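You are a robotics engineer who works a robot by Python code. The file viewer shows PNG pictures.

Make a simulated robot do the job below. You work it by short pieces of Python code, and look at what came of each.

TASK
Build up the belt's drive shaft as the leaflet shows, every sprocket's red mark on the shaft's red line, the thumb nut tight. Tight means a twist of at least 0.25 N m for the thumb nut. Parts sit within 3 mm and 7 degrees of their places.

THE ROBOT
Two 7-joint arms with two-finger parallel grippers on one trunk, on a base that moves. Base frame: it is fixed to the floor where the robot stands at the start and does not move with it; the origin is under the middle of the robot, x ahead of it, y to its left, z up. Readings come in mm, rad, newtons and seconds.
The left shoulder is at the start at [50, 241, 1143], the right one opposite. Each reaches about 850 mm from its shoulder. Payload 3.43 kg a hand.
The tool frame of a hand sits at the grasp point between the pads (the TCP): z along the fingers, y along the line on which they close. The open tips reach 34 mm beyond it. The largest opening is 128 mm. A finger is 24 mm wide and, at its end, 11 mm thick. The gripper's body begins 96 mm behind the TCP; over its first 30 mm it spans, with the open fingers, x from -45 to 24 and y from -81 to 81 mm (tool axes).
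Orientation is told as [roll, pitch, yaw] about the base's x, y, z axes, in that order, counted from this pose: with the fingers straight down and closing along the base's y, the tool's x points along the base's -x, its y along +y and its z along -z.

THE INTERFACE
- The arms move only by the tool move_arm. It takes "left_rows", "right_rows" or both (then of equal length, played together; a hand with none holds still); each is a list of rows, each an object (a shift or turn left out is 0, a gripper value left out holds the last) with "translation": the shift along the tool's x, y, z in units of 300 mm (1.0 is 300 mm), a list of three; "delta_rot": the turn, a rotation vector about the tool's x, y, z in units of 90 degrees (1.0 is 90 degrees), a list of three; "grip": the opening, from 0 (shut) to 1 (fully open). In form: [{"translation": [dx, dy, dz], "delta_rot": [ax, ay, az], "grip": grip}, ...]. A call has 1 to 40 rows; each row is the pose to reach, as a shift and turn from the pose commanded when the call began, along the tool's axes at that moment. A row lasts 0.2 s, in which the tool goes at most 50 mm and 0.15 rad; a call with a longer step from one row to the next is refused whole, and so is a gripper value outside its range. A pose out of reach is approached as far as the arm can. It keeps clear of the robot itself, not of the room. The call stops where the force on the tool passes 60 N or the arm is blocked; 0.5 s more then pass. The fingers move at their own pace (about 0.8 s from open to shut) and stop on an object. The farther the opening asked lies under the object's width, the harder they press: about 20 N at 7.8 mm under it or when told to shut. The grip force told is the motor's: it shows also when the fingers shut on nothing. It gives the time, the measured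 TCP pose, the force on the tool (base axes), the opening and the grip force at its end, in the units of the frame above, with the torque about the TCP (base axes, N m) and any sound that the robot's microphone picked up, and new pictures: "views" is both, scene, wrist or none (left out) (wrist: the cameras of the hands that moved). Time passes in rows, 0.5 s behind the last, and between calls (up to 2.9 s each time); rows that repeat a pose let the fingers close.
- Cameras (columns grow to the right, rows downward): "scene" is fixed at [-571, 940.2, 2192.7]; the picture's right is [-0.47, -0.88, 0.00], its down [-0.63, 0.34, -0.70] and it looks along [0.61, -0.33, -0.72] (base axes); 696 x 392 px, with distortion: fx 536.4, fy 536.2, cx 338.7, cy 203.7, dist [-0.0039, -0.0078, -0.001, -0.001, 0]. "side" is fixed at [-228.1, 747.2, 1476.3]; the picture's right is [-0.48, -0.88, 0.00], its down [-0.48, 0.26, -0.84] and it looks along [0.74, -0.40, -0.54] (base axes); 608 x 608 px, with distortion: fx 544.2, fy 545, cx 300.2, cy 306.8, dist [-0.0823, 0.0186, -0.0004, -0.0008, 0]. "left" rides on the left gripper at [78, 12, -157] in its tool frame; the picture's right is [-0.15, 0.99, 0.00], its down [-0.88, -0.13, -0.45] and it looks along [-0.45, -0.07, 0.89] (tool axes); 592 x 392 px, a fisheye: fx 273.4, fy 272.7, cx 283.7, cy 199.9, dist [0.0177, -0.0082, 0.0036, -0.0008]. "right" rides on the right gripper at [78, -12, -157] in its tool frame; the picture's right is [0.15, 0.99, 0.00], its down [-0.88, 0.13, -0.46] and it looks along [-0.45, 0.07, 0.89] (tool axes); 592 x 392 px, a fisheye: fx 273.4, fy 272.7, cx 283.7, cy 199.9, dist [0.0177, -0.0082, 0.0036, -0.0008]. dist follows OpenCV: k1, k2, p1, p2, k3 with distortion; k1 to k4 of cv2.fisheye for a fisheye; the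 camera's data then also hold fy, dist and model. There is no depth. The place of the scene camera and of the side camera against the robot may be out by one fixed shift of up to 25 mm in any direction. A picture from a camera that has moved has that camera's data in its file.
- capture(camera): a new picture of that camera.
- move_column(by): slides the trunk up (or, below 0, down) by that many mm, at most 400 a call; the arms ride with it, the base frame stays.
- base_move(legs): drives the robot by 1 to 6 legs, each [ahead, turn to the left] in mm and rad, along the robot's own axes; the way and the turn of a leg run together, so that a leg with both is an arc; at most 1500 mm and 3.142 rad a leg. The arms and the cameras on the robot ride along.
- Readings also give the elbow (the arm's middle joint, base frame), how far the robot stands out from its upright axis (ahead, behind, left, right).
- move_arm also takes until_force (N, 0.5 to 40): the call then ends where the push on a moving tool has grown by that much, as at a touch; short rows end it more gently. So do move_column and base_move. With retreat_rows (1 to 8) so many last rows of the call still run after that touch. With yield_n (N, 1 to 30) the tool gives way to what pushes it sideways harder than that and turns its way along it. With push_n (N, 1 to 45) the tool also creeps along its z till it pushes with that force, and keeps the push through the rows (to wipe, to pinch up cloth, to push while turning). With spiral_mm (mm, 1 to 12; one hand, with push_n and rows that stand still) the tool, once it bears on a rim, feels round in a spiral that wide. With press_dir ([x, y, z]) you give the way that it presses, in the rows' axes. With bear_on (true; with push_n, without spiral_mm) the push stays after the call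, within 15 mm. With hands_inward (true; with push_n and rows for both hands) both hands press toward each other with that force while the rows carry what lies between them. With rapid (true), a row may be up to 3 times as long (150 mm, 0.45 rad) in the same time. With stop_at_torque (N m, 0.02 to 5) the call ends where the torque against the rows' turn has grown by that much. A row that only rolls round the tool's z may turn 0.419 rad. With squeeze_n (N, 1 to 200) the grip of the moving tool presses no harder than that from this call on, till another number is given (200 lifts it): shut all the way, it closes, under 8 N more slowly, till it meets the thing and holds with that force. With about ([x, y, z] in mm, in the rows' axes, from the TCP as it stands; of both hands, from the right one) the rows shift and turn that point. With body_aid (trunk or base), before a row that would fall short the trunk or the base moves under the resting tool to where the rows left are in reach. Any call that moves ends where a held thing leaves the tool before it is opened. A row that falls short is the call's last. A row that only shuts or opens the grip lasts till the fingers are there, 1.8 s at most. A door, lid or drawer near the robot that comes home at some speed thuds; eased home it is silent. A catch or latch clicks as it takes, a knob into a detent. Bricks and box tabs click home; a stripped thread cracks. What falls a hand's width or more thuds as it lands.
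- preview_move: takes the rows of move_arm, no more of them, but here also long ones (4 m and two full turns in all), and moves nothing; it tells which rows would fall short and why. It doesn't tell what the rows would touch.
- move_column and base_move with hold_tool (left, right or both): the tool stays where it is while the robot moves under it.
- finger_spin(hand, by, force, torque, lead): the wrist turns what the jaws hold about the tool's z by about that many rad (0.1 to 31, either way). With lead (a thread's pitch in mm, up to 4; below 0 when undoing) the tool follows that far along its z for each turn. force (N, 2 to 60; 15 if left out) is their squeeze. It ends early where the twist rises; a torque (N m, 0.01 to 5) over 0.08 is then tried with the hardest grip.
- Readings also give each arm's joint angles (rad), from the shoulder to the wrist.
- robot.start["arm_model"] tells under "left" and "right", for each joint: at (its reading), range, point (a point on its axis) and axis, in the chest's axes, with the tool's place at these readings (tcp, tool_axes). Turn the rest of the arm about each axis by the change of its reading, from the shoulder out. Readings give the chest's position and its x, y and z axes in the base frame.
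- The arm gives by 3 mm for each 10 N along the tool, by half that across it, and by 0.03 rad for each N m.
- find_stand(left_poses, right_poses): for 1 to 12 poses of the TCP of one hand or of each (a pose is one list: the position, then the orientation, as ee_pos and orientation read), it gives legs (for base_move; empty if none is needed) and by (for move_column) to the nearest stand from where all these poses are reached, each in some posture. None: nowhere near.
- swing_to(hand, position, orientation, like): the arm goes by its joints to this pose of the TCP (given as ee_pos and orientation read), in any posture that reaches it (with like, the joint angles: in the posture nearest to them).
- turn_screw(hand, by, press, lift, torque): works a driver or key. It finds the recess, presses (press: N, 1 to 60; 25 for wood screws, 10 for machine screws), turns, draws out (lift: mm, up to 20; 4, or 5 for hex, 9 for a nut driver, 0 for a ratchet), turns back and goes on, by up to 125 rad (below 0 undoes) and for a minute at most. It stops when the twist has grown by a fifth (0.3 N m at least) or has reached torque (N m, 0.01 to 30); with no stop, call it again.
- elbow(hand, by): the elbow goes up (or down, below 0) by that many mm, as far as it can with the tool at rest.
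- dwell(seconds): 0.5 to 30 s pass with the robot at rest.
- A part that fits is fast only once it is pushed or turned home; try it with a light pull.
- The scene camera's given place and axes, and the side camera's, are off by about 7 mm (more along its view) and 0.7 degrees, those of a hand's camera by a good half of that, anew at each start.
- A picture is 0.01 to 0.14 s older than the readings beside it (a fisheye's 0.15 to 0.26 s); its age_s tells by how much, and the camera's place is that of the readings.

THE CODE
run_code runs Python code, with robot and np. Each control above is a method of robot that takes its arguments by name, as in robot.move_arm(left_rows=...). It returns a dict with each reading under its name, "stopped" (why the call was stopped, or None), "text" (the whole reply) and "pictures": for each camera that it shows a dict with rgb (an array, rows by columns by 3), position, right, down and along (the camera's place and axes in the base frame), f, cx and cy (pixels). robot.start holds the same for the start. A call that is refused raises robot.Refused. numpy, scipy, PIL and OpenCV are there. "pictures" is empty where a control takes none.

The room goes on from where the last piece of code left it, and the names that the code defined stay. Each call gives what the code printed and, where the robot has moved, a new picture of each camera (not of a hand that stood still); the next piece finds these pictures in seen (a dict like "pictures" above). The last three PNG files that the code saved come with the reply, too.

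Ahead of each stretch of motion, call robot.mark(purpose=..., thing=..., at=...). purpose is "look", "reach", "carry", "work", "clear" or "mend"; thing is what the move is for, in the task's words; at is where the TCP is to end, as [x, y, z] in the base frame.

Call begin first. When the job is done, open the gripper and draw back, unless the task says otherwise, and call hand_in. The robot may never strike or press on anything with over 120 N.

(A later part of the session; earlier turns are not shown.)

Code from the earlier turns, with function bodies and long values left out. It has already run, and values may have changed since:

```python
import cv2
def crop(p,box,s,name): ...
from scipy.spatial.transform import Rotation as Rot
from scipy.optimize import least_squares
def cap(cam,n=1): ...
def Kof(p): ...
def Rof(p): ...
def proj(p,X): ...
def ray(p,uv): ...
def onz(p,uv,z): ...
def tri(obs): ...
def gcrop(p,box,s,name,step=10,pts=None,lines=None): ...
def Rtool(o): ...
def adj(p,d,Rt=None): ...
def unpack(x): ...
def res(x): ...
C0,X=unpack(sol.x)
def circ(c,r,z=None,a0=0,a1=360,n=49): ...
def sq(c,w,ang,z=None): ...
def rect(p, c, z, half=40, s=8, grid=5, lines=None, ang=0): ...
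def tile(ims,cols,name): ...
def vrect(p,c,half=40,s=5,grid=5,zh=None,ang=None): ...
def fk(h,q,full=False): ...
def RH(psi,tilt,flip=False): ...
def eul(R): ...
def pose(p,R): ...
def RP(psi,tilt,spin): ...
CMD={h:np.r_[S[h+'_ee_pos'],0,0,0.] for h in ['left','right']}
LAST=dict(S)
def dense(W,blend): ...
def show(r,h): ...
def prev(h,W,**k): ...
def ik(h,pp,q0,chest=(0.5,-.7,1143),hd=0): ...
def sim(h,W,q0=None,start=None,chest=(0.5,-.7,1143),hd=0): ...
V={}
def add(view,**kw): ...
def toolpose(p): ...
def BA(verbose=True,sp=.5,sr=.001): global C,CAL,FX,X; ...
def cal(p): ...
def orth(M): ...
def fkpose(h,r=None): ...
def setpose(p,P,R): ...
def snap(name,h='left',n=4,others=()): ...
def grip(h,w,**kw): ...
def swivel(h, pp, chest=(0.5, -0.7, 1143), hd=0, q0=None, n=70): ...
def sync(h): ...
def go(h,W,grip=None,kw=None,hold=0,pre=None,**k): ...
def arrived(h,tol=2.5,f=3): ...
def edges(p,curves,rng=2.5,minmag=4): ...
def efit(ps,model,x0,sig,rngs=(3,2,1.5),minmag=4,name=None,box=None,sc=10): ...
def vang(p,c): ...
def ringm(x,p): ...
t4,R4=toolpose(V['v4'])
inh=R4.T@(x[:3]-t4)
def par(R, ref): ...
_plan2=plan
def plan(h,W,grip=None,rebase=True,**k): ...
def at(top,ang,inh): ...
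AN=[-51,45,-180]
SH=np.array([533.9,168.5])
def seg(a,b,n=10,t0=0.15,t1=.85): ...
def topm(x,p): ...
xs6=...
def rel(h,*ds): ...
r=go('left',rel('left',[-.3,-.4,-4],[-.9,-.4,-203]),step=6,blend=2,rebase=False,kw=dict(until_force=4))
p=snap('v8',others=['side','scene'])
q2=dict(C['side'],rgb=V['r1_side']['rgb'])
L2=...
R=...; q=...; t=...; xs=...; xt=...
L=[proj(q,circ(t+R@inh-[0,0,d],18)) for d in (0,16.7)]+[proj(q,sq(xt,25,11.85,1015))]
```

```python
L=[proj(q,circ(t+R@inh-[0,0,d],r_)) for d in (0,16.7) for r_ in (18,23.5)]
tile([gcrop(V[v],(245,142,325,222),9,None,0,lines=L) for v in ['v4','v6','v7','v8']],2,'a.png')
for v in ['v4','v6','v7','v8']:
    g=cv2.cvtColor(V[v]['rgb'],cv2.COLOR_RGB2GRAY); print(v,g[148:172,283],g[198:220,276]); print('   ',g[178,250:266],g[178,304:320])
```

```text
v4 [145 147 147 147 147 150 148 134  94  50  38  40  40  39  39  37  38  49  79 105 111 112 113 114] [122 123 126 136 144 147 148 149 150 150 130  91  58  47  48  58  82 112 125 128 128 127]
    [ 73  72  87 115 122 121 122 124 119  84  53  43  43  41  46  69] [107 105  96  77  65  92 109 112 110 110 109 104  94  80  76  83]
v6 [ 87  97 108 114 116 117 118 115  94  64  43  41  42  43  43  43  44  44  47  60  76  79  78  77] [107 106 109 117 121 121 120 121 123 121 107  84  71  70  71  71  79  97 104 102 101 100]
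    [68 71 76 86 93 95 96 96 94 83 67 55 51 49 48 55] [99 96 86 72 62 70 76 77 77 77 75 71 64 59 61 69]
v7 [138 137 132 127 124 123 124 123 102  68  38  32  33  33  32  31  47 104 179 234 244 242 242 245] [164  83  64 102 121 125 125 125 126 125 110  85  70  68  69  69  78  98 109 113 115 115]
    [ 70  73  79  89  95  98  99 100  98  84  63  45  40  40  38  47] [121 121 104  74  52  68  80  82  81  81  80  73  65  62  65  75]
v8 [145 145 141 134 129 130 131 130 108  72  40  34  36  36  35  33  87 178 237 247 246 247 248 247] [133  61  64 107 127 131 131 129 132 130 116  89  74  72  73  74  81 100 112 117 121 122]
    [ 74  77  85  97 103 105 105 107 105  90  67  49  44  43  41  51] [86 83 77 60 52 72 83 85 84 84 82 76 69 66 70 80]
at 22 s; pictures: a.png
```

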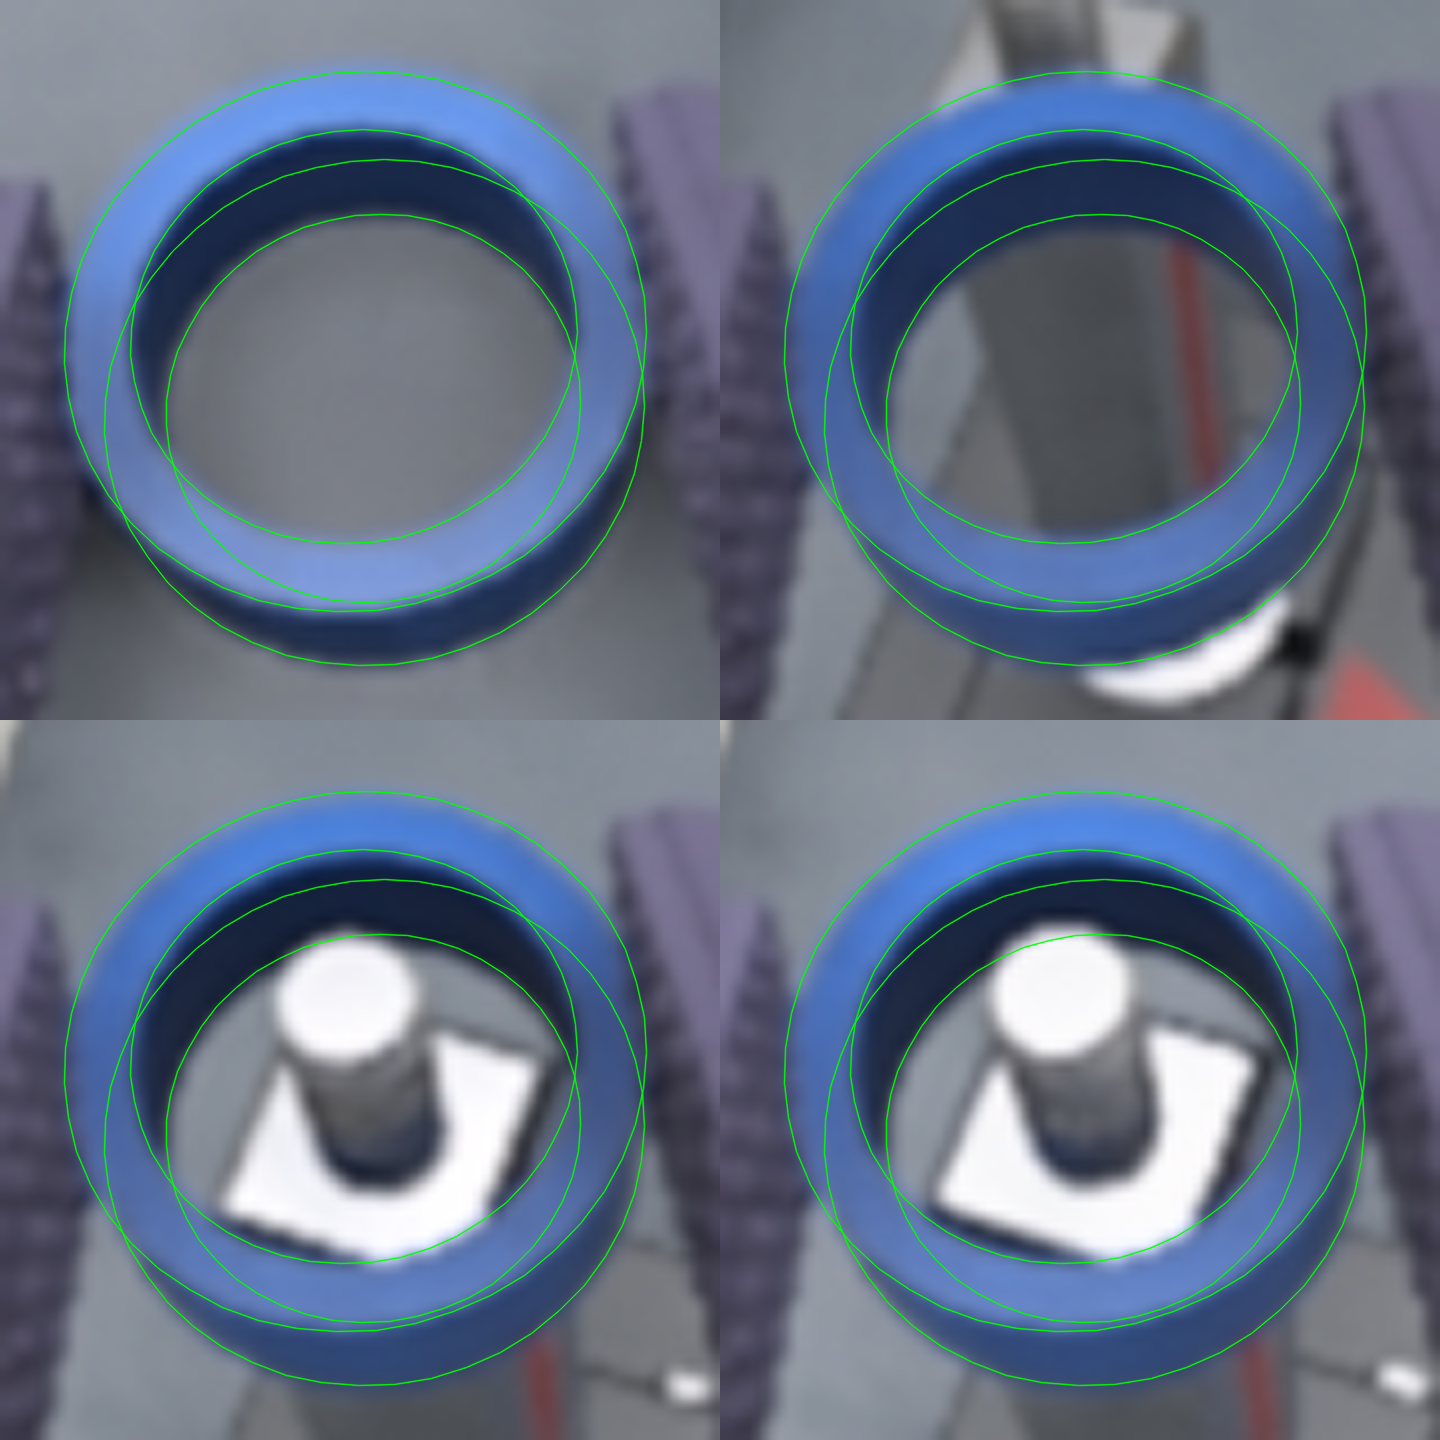

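```python
add('v6',lf3=(254.7,103.8),lf4=(148.3,16.5),tc=(427.6,52.8)); add('v7',lf3=(254.3,114.8),lf4=(132.2,20.3),tc=(440.2,56.3))
add('v1',lf3=(483.6,93.5)); add('side',lf4=(326.5,168)); add('scene',lf4=(356.5,92.5))
x=efit(cal(V['v7']),lambda x,p:[circ(x[:3],17.7,None,130,320,25)],X['spA'],[3,3,.01]); add('v7',spA=tuple(proj(cal(V['v7']),x)[0]),arrow=(333.7,251.5))
BA(False,sp=.5,sr=.003)
print({k:X[k].round(1) for k in ['lf1','lf3','lf4','tc']})
for v in ['v6','v7']: print(v,C[v]['position']-cal(V[v])['position'],np.degrees(Rot.from_matrix(Rof(C[v]).T@Rof(cal(V[v]))).as_rotvec()))
def leafplane():
    o=X['lf1']; e=X['lf3']-o; w=X['lf4']-X['lf3']; return o,e,w
def handmask(p):
    m=np.full((392,592),255,np.uint8); g=p['grip']; d=g*.68
    cv2.fillPoly(m,[np.array([(30,392),(30,320),(90,265),(185-d,258),(255-d,150),(310+d,140),(375+d,225),(480,222),(515,265),(565,330),(565,392)],np.int32)],0)
    yy,xx=np.mgrid[:392,:592]; m[np.hypot(xx-283.7,yy-199.9)>295]=0
    return m
def relpose(qa,pb):
    o,e,w=leafplane(); n=np.cross(e,w); n/=np.linalg.norm(n)
    def pre(im):
        g=cv2.cvtColor(im,cv2.COLOR_RGB2GRAY).astype(np.float32); return np.clip(128+150*np.log((g+5)/(cv2.GaussianBlur(g,(0,0),6)+5)),0,255).astype(np.uint8)
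    ga,gb=pre(qa['rgb']),pre(pb['rgb'])
    f=cv2.goodFeaturesToTrack(ga,400,.03,5,mask=handmask(qa))[:,0]
    d=ray(qa,f); Pw=qa['position']+d*(((o-qa['position'])@n)/(d@n))[:,None]
    a=np.linalg.lstsq(np.c_[e,w],(Pw-o).T,rcond=None)[0].T; ok=((a>.02)&(a<.98)).all(1); f=f[ok]; Pw=Pw[ok]
    qb=cal(pb); g0=proj(qb,Pw).astype(np.float32)
    g,st,_=cv2.calcOpticalFlowPyrLK(ga,gb,f,g0.copy(),winSize=(11,11),maxLevel=0,flags=cv2.OPTFLOW_USE_INITIAL_FLOW)
    sol=least_squares(lambda d:((proj(adj(qb,d),Pw)-g)*st).ravel()/.1,np.zeros(6),loss='soft_l1',x_scale='jac')
    print(len(f),'med',np.median(np.abs(sol.fun))*.1,'sd',np.sqrt(np.diag(np.linalg.inv(sol.jac.T@sol.jac))).round(4)); return adj(qb,sol.x)
def truetool(q,p):
    q0=cal(p); D=Rof(q).T@Rof(q0); t,R=toolpose(p); return q['position']+D@(t-q0['position']),D@R
q8=relpose(C['v7'],V['v8'])
for q,v in [(C['v6'],'v6'),(C['v7'],'v7'),(q8,'v8')]:
    t,R=truetool(q,V[v]); print(v,t.round(2),(t+R@inh).round(2),np.degrees(Rot.from_matrix(R@RP(*AN).T).as_rotvec()).round(2))
```

```text
fit [422.27  92.42 804.87] n 25 rms px 0.08
{'lf1': array([596.1, 394. , 762.5]), 'lf3': array([748.1,   0.2, 762.9]), 'lf4': array([ 885. ,   56.8, 1025.3]), 'tc': array([ 461.2, -416. ,  752. ])}
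v6 [ 0.0083956   0.16421056 -0.08102716] [0.11423291 0.08108237 0.00120125]
v7 [ 0.02600062 -0.22491815 -0.09131231] [-0.1156117   0.01122749 -0.07052906]
204 med 0.020169709013096337 sd [0.1194 0.1465 0.0806 0.0003 0.0003 0.0003]
v6 [ 488.97  222.68 1089.92] [ 498.65  210.44 1072.38] [-0.01  0.36  0.33]
v7 [ 524.48  181.84 1052.07] [ 534.29  169.52 1034.66] [-0.04 -0.37 -0.07]
v8 [ 524.19  181.58 1050.5 ] [ 533.96  169.3  1033.04] [ 0.09 -0.23 -0.09]
at 22 s; pictures: none, as the robot has not moved
```

```python
for z in (1014,1016,1018): xt=efit(q8,topm,[533.4,169.5,z,22,11.85],[3,3,.01,2,3])
x4=efit(cal(V['v4']),ringm,[*X['spS'],18.2,24,17],[3,3,.01,1,1,2]); inh=R4.T@(x4[:3]-t4)
def ringt(x,p,arcs=None):
    ri,ro,h=x4[3:6]; a=vang(p,x); Rr=Rot.from_rotvec(np.radians([x[3],x[4],0])).as_matrix(); z=np.zeros(3)
    cs=[circ(z,ri,0,a-85,a+95,30),circ(z,ri,-h,a+35,a+80,10),circ(z,ri,-h,a-55,a-22,8),circ(z,ro,-h,a+140,a+220,15),circ(z,ro,0,a+130,a+230,18),circ(z,ri,0,a+150,a+220,12)]
    return [c@Rr.T+x[:3] for c in cs]
for q,v in [(cal(V['v4']),'v4'),(C['v6'],'v6'),(C['v7'],'v7'),(q8,'v8')]:
    t,R=truetool(q,V[v]); x=efit(q,ringt,[*(t+R@inh),0,0],[3,3,.3,5,5],rngs=(1.8,1.2,1),name='a.png'); Rr=Rot.from_rotvec(np.radians([x[3],x[4],0])).as_matrix()
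    print(v,'bottom',(x[:3]+Rr@[0,0,-x4[5]]).round(2),'axis in tool',np.degrees(np.arctan2((R.T@Rr)[0,2],-(R.T@Rr)[2,2])).round(2),np.degrees((R.T@Rr)[1,2]).round(2))
def shaftside(x,p):
    s=sq([x[0],x[1],0],x[2],11.85); up=np.array([0,0,1.])
    return [seg(s[0]+up*880,s[0]+up*1005,20,0,1),seg(s[2]+up*880,s[2]+up*1005,20,0,1)]
efit([C['v1'],C['side']],shaftside,[533.85,168.7,24.5],[3,3,3],rngs=(1.5,1.2),minmag=2,name='b.png',sc=6)
def borem(x,p):
    s=sq(x[:3],x[3],x[4]); return [seg(s[i],s[i+1],10) for i in range(4)]
for v in ['v1','v2','v3']: efit(C[v],borem,[*X['k3'],25,71],[2,2,.01,2,5],rngs=(1.8,1.2,1))
for v in ['left','r1','side']: efit(C[v],borem,[*X['k1'],25,71],[2,2,.01,2,5],rngs=(1.8,1.2,1))
for v in ['right','r1','side']: efit(C[v],borem,[*X['k2'],25,-66],[2,2,.01,2,5],rngs=(1.8,1.2,1))
```

```text
fit [ 533.94  169.01 1014.     21.74   11.7 ] n 38 rms px 0.11
fit [ 533.37  169.53 1016.     21.52   11.72] n 38 rms px 0.11
fit [ 532.82  170.06 1018.     21.3    11.74] n 38 rms px 0.11
fit [648.5  499.54 777.59  17.99  23.59  16.71] n 94 rms px 0.15
fit [648.5  499.53 777.55   0.21  -0.01] n 93 rms px 0.15
v4 bottom [648.5  499.59 760.84] axis in tool 44.99 0.27
fit [ 499.42  209.62 1069.66    1.77    1.69] n 92 rms px 0.18
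v6 bottom [ 498.92  210.13 1052.97] axis in tool 47.22 0.1
fit [ 534.98  168.83 1032.19    1.55    1.02] n 90 rms px 0.21
v7 bottom [ 534.68  169.28 1015.49] axis in tool 47.11 -0.08
fit [ 534.6   168.62 1030.63    1.76    1.17] n 87 rms px 0.17
v8 bottom [ 534.25  169.13 1013.93] axis in tool 47.18 -0.04
fit [534.42 168.52  24.9 ] n 74 rms px 0.2
fit [751.26 666.72 789.24  24.37  71.83] n 40 rms px 0.13
fit [752.   667.49 789.24  25.06  72.08] n 40 rms px 0.14
fit [751.79 667.09 789.24  24.98  71.78] n 40 rms px 0.11
fit [420.03 392.6  789.29  23.81  75.98] n 40 rms px 0.13
fit [419.69 392.77 789.29  24.4   74.43] n 40 rms px 0.09
fit [419.71 392.32 789.29  24.35  74.21] n 40 rms px 0.13
fit [465.4  540.37 789.27  24.64 -65.61] n 40 rms px 0.13
fit [465.85 539.25 789.27  24.41 -66.45] n 40 rms px 0.12
fit [466.15 539.5  789.27  24.45 -67.71] n 40 rms px 0.08
at 22 s; pictures: a.png, b.png
```

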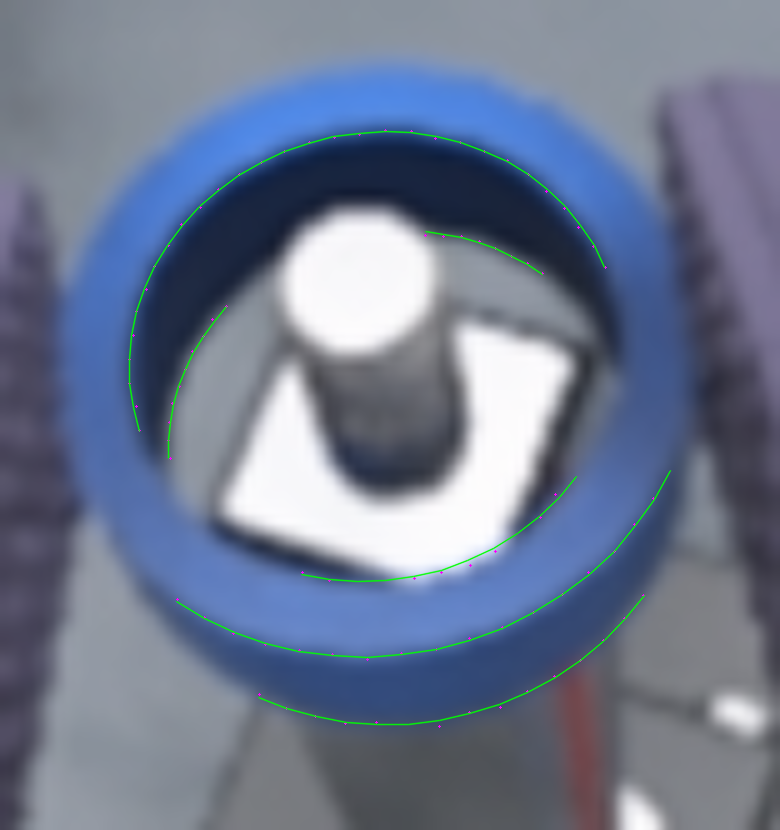

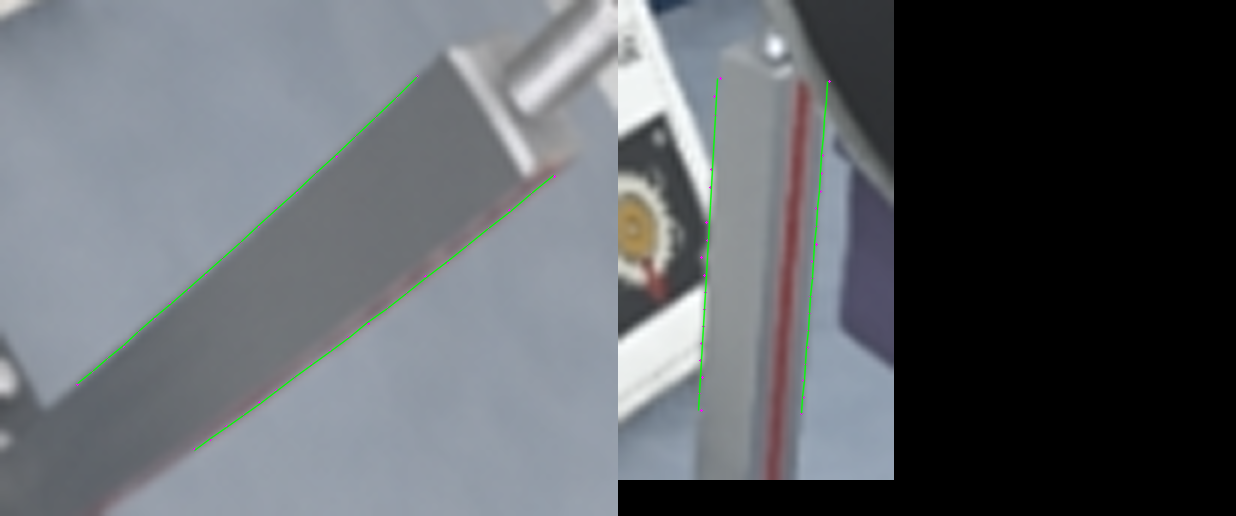

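```python
t,R=truetool(q8,V['v8']); inb=R.T@(np.array([534.25,169.13,1013.93])-t); print(inb)
b0=CMD['left'][:3]+RP(*AN)@inb
AN2=[-51,47.1,-180]
r=go('left',[at(b0+[-.45,0,0],AN2,inb),at(b0+[-.45,0,-12],AN2,inb)],step=1.5,rot=.02,blend=.01,rebase=False,kw=dict(until_force=4),hold=2)
p=snap('v9'); q9=relpose(C['v7'],p); t,R=truetool(q9,p); print('bottom',t+R@inb)
gcrop(p,(245,142,325,222),10,'a.png',0)
```

```text
[-14.59017698   0.14764703  37.15477711]
14 rows
left t 25.1 pos [ 524.  183. 1039.] err [1.2 1.3 0.1] roterr deg [ 0.08 -0.28 -0.54]
   F [0.2, 0.0, -0.2] T [0.0, 0.04, 0.01] grip 44.9 18.6 q [-0.398, 2.318, 0.618, 1.754, -0.525, 0.771, -0.513] elbow [149.5, 461.3, 1197.9] chest [0.6, -0.1, 1002.9] stopped None
    {'left_mean force': [-0.19, -0.23, 0.07], 'right_mean force': [-0.04, 0.32, -0.2], "left joints allow a turn about the tool's z of": [2.793, -3.84]}
   fk-cmd [0.74 0.67 0.17]
v9 fk-cmd [0.74 0.67 0.17] [ 0.09 -0.32 -0.44] ee-fk [ 0.5  0.6 -0. ] cam-fk [-0.   0.2 -0.9]
204 med 0.04840182739772558 sd [0.1338 0.1624 0.0895 0.0003 0.0004 0.0003]
bottom [ 533.86226761  168.74345669 1002.23856532]
at 25 s; pictures: scene, left, side, a.png
```

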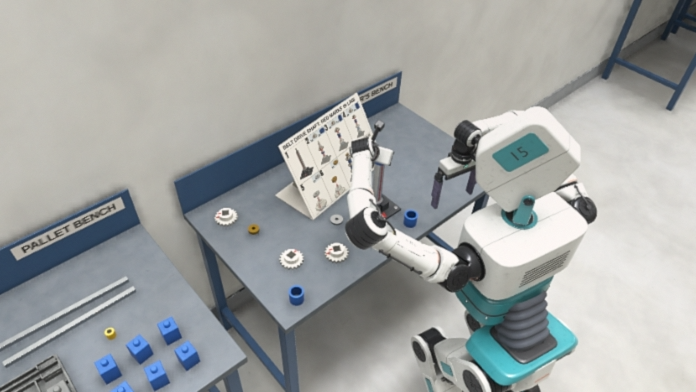

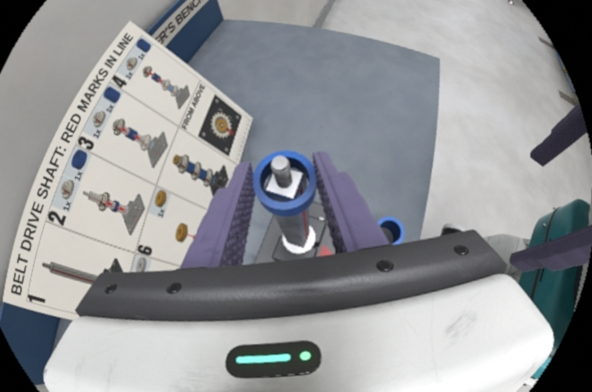

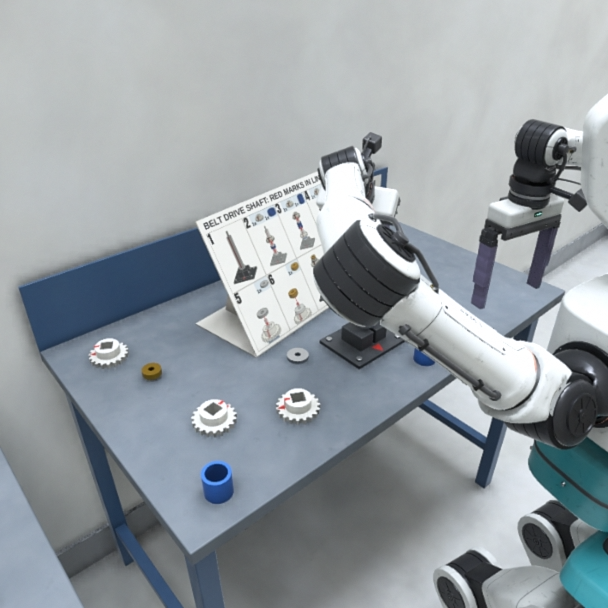

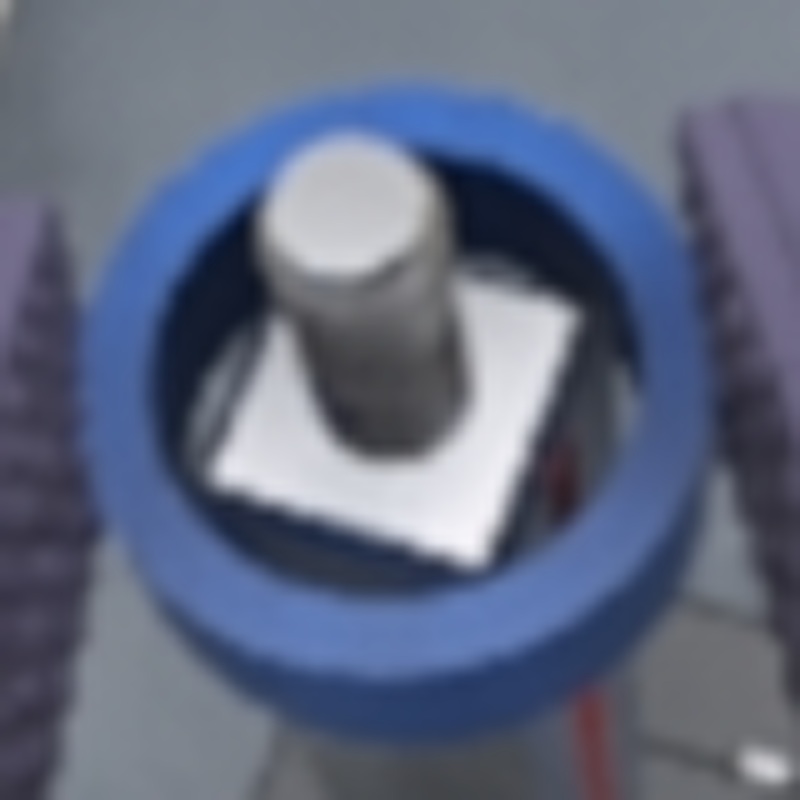

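```python
c0=CMD['left'].copy()
r=go('left',rel('left',[-.7,-.2,-185]),step=5.2,rebase=False,kw=dict(until_force=6))
p=snap('v10',others=['side','scene']); q=cal(p); t,R=toolpose(p); print(t+R@inb)
tile([gcrop(p,(200,0,360,240),4,None),gcrop(V['v10_side'],(320,260,420,380),7,None)],2,'a.png')
```

```text
38 rows
left t 33.4 pos [523.6 183.4 856.6] err [1.5 1.9 2.7] roterr deg [ 0.08 -0.28 -0.54]
   F [0.2, -0.2, 1.1] T [-0.04, -0.01, 0.02] grip 44.9 18.2 q [-0.696, 2.255, 0.482, 1.96, -0.688, 0.319, -0.621] elbow [193.8, 475.8, 1149.0] chest [0.6, -0.1, 1002.9] stopped stopped in row 38 (left hand): the force on the tool changed by as much as was asked; the commanded pose now lies on the row's line, as far along as the tool got
    {"left joints allow a turn about the tool's z of": [2.793, -4.712], 'stopped in row 38 (left hand)': "the force on the tool changed by as much as was asked; the commanded pose now lies on the row's line, as far along as the tool got"}
   fk-cmd [2.34 1.51 3.9 ]
v10 fk-cmd [2.34 1.51 3.9 ] [ 0.06 -0.46 -0.41] ee-fk [-0.8  0.4 -1.2] cam-fk [ 0.4 -0.6  0.6]
[535.3973268  169.47744822 821.86961439]
at 33 s; pictures: scene, left, side, a.png
```

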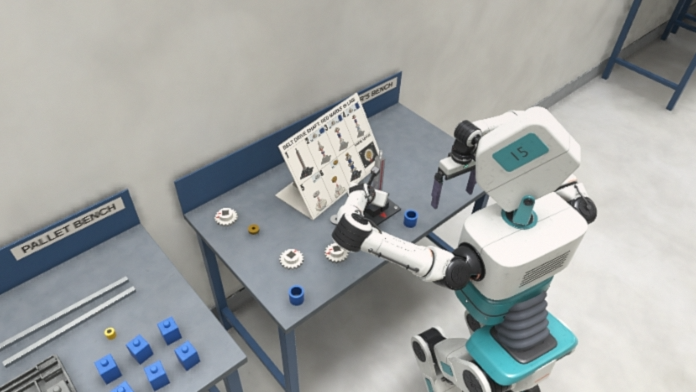

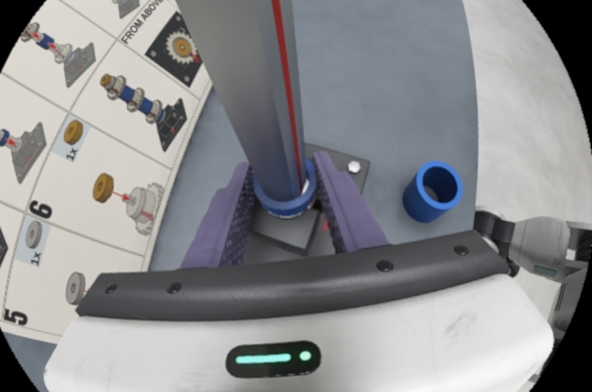

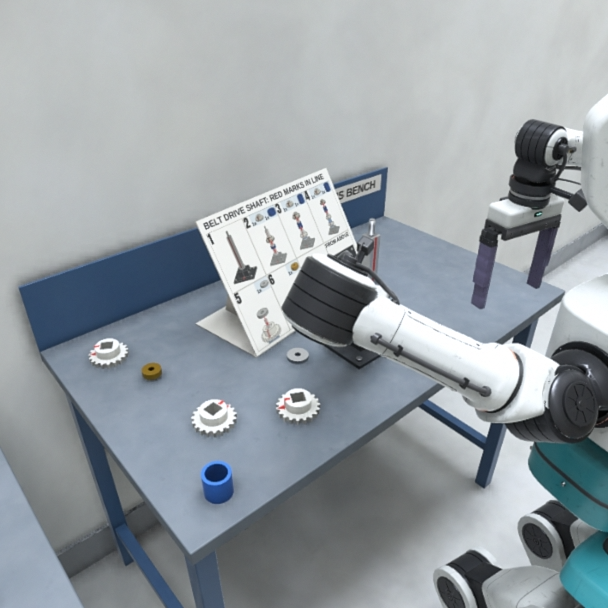

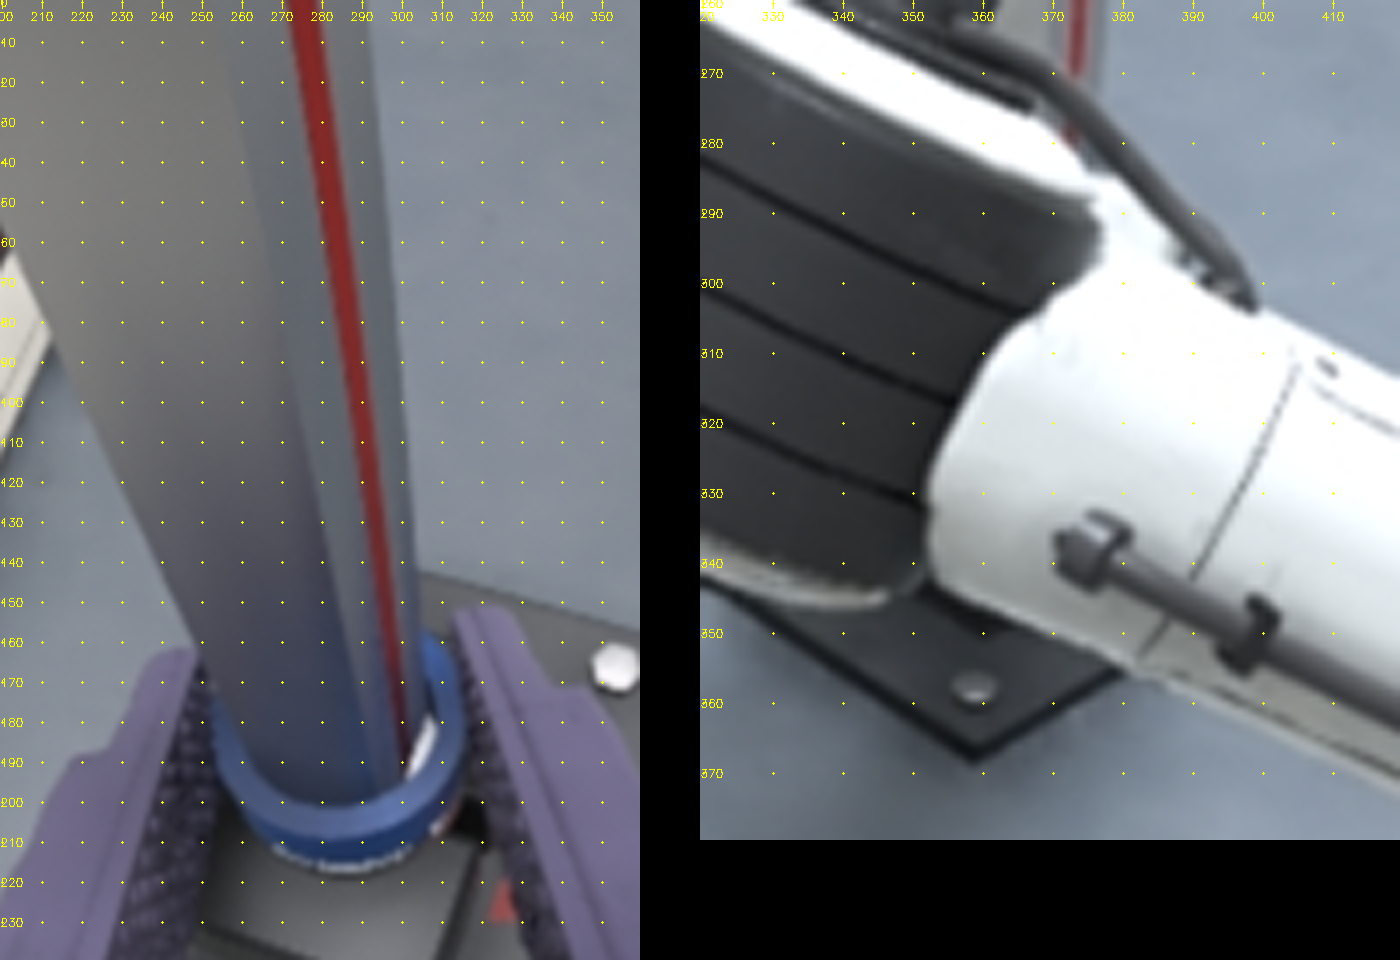

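```python
def plan(h,W,grip=None,base=None,rebase=None,**k):
    rows,Q=_plan2(h,W,grip,**k)
    if base is not None:
        P,R=base; c0=CMD[h]; dP=P-c0[:3]; dR=Rot.from_matrix(R@RP(*c0[3:]).T).as_rotvec(); pv=np.zeros(3); n=len(rows)
        for i,(r,q) in enumerate(zip(rows,Q)):
            w=max(0,1-(i+1)/max(1,.6*n))
            r['translation']=[float(v) for v in R.T@(q[:3]+w*dP-P)/300]
            v=Rot.from_matrix(R.T@Rot.from_rotvec(w*dR).as_matrix()@RP(*q[3:])).as_rotvec()/(np.pi/2); m=np.linalg.norm(v)
            if m>1e-6 and np.linalg.norm(v/m*(m-4)-pv)<np.linalg.norm(v-pv): v=v/m*(m-4)
            r['delta_rot']=[float(a) for a in v]; pv=v
    return rows,Q
def mpos(h): return (fkpose(h)[0]+np.array(LAST[h+'_ee_pos'])-[0,.6,0])/2
def hd(a): return np.array([np.cos(np.radians(a)),np.sin(np.radians(a)),0])
CMD['left'][:3]=mpos('left')
robot.mark(purpose='clear',thing='short spacer',at=[485,230,880])
grip('left',70)
K2=np.array([466,539.3,789.5]); AK=[50.7,45,-180]
tk=K2-15.6*hd(50.7)
robot.mark(purpose='reach',thing='first sprocket',at=[float(tk[0]),float(tk[1]),807])
base=(CMD['left'][:3].copy(),Rot.from_rotvec(np.radians([.1,-.3,-.33])).as_matrix()@RP(*CMD['left'][3:]))
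r=go('left',[CMD['left']+np.r_[-75*hd(-51)+[0,0,35],0,0,0],[tk[0]-4,tk[1]-6,890,*AK],[tk[0],tk[1],842,*AK]],base=base,blend=30,hold=1)
p=snap('v11',others=['side']); q=cal(p)
xb=efit(q,borem,[*K2,25.3,-66.5],[3,3,.01,2,5],name='b.png')
def hubm(x,p):
    c=x[:3]; a=vang(p,c); return [circ(c,x[3],None,a+120,a+240,20),circ(c,x[3],c[2]-x[4],a+120,a+240,20)]
x3=efit(C['v3'],borem,[*X['k3'],25,71],[2,2,.01,2,5],rngs=(1.8,1.2,1))
xh=efit(C['v3'],hubm,[*x3[:3],24,17],[.01,.01,.01,2,4])
q3=C['v3']
tile([gcrop(q3,(85,80,160,160),9,None,0,lines=[proj(q3,circ(x3,r_,x3[2]-d)) for r_,d in [(xh[3],0),(xh[3],xh[4]),(41,xh[4]),(41,29)]]),gcrop(V['v11_side'],(335,285,395,345),12,None,0)],2,'a.png')
```

```text
left t 34.0 pos [523.5 183.5 856.5] err [-0.5  0.6 -0.7] roterr deg [ 0.08 -0.28 -0.54]
   F [-0.4, -0.3, 0.5] T [0.0, -0.01, 0.0] grip 69.8 0.1 q [-0.696, 2.255, 0.482, 1.96, -0.688, 0.319, -0.621] elbow [193.8, 475.8, 1149.0] chest [0.6, -0.1, 1002.9] stopped None
    {'left_mean force': [-0.24, 0.15, 0.15], 'right_mean force': [-0.26, 0.13, -0.15], "left joints allow a turn about the tool's z of": [2.793, -4.712]}
19 rows
left t 38.5 pos [456.2 526.9 842.9] err [ 0.1 -0.3  0.9] roterr deg [-0.1  -0.18  0.07]
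   F [0.1, -0.5, 0.1] T [0.01, 0.0, -0.03] grip 69.8 0.0 q [-0.3, 1.806, 0.199, 2.103, -2.236, 1.347, 1.644] elbow [88.6, 542.0, 1069.1] chest [-0.7, -0.1, 999.6] stopped None
    {"left joints allow a turn about the tool's z of": [5.061, -1.396]}
   fk-cmd [-1.87 -0.19 -0.7 ]
v11 fk-cmd [-1.87 -0.19 -0.7 ] [-0.03 -0.2   0.03] ee-fk [ 1.9 -0.1  1.6] cam-fk [0.6 1.1 1.5]
fit [465.83 539.08 789.5   25.14 -67.94] n 40 rms px 0.14
fit [751.79 667.09 789.24  24.98  71.78] n 40 rms px 0.11
fit [751.79 667.09 789.23  26.34  17.68] n 40 rms px 0.29
at 38 s; pictures: scene, left, side, b.png, a.png
```

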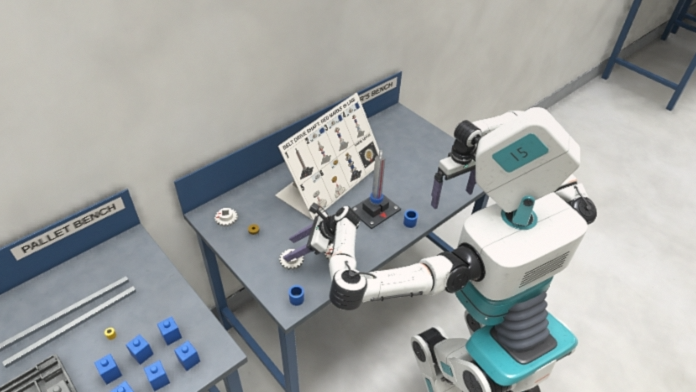

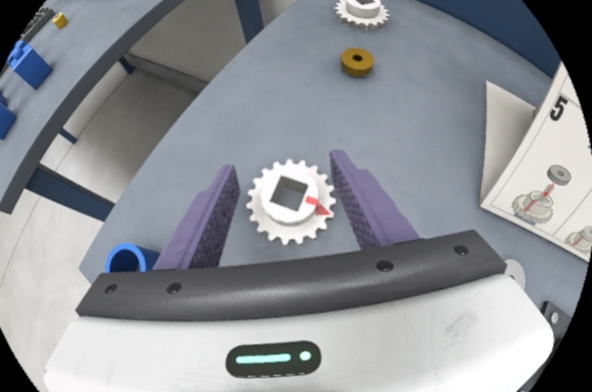

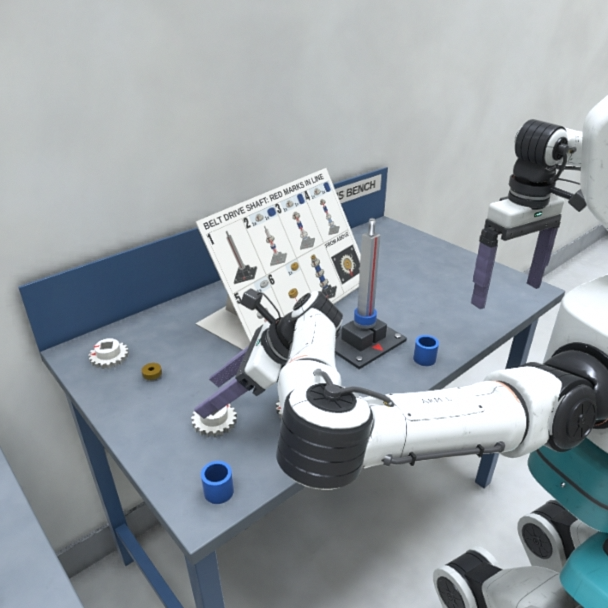

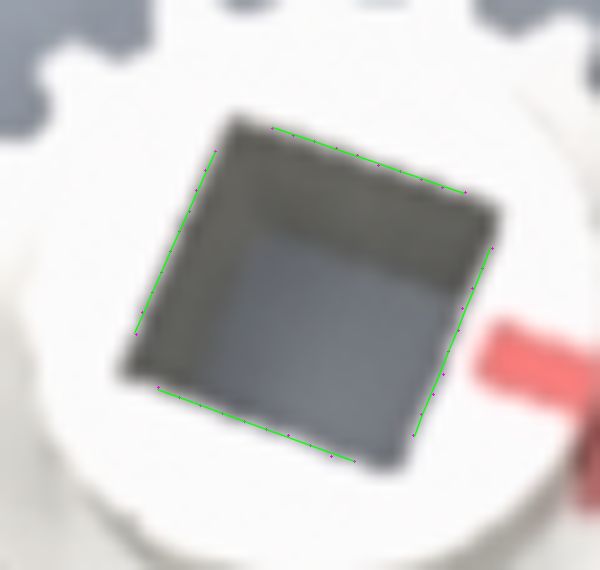

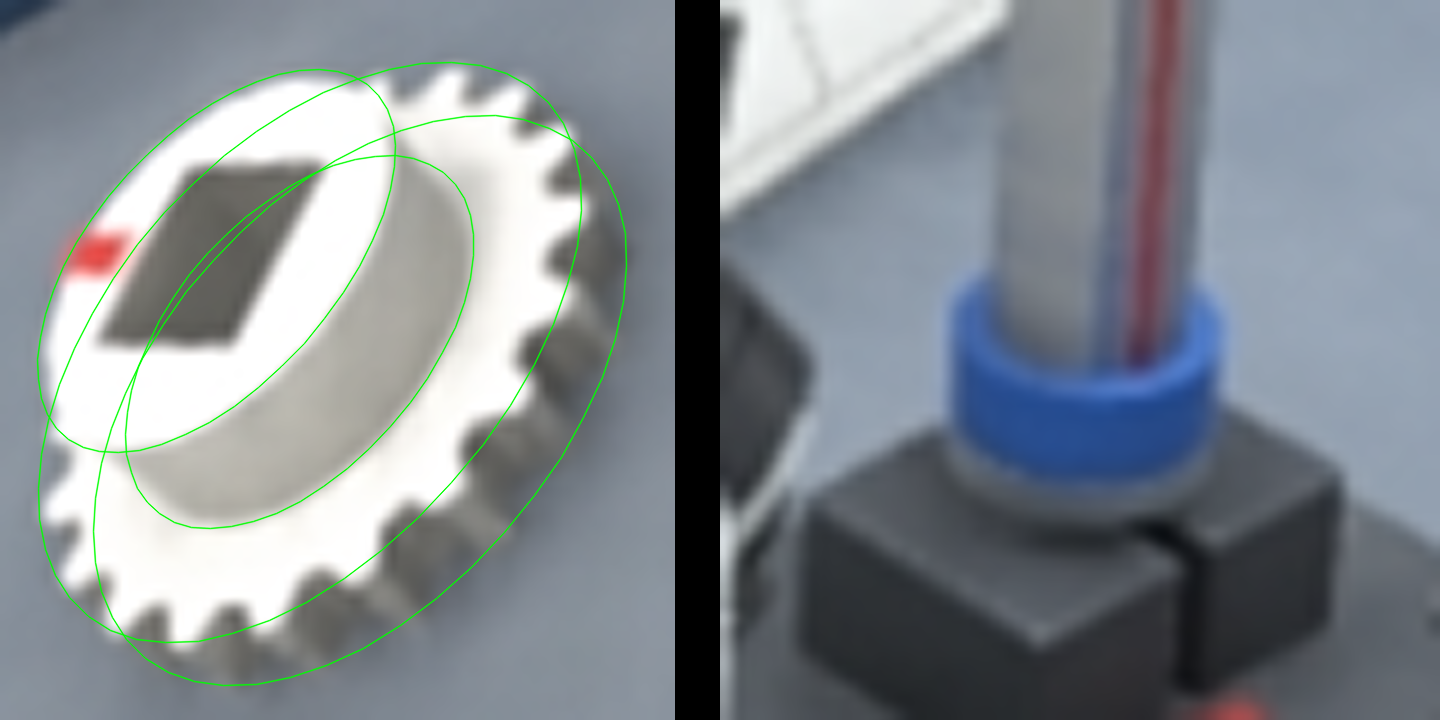

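```python
tk=np.array([467.6,539.3,0])-15.6*hd(50.7)
r=go('left',[[tk[0],tk[1],807,*AK]],step=12)
p=snap('v12'); q=cal(p); xb=efit(q,borem,[*K2,25.3,-67.5],[3,3,.01,2,5])
if arrived('left',3.5): grip('left',0)
p=snap('v13'); q=cal(p); xb=efit(q,borem,[*K2,25.3,-67.5],[3,3,.01,2,5])
tile([gcrop(V[v],(220,120,350,250),6,None) for v in ['v12','v13']],2,'a.png')
tile([gcrop(V['v11'],b,7,None) for b in [(325,0,400,85),(470,70,530,110),(470,190,530,230),(505,260,575,330)]],2,'b.png')
```

```text
5 rows
left t 39.9 pos [455.7 526.5 806. ] err [-2.  -0.7 -1. ] roterr deg [-0.05 -0.12  0.09]
   F [-0.2, 0.7, -1.5] T [0.0, 0.0, 0.02] grip 69.8 0.1 q [-0.436, 1.829, 0.206, 2.093, -2.307, 1.276, 1.744] elbow [103.5, 539.6, 1068.7] chest [-0.6, -0.1, 999.5] stopped None
    {"left joints allow a turn about the tool's z of": [5.236, -1.222]}
   fk-cmd [-1.94 -0.77 -1.54]
v12 fk-cmd [-1.94 -0.77 -1.54] [-0.22 -0.13  0.14] ee-fk [-0.1  0.   0.5] cam-fk [1.1 1.  0.5]
fit [465.5  538.91 789.5   25.04 -67.21] n 40 rms px 0.1
left t 41.1 pos [455.8 526.7 806.1] err [-1.9 -0.5 -0.9] roterr deg [-0.1  -0.18  0.07]
   F [-1.0, 0.0, 0.5] T [-0.05, -0.02, -0.02] grip 48.5 20.2 q [-0.435, 1.829, 0.206, 2.093, -2.307, 1.276, 1.742] elbow [103.5, 539.6, 1068.7] chest [-0.6, -0.1, 999.5] stopped None
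    {'left_mean force': [-0.16, 0.13, -0.14], 'right_mean force': [0.05, 0.17, 0.19], "left joints allow a turn about the tool's z of": [5.236, -1.222]}
v13 fk-cmd [-1.75 -0.77 -1.13] [-0.17 -0.12  0.06] ee-fk [-0.2  0.2  0.2] cam-fk [0.8 1.4 0.3]
fit [466.06 538.43 789.5   25.26 -67.76] n 40 rms px 0.1
at 41 s; pictures: scene, left, side, a.png, b.png
```

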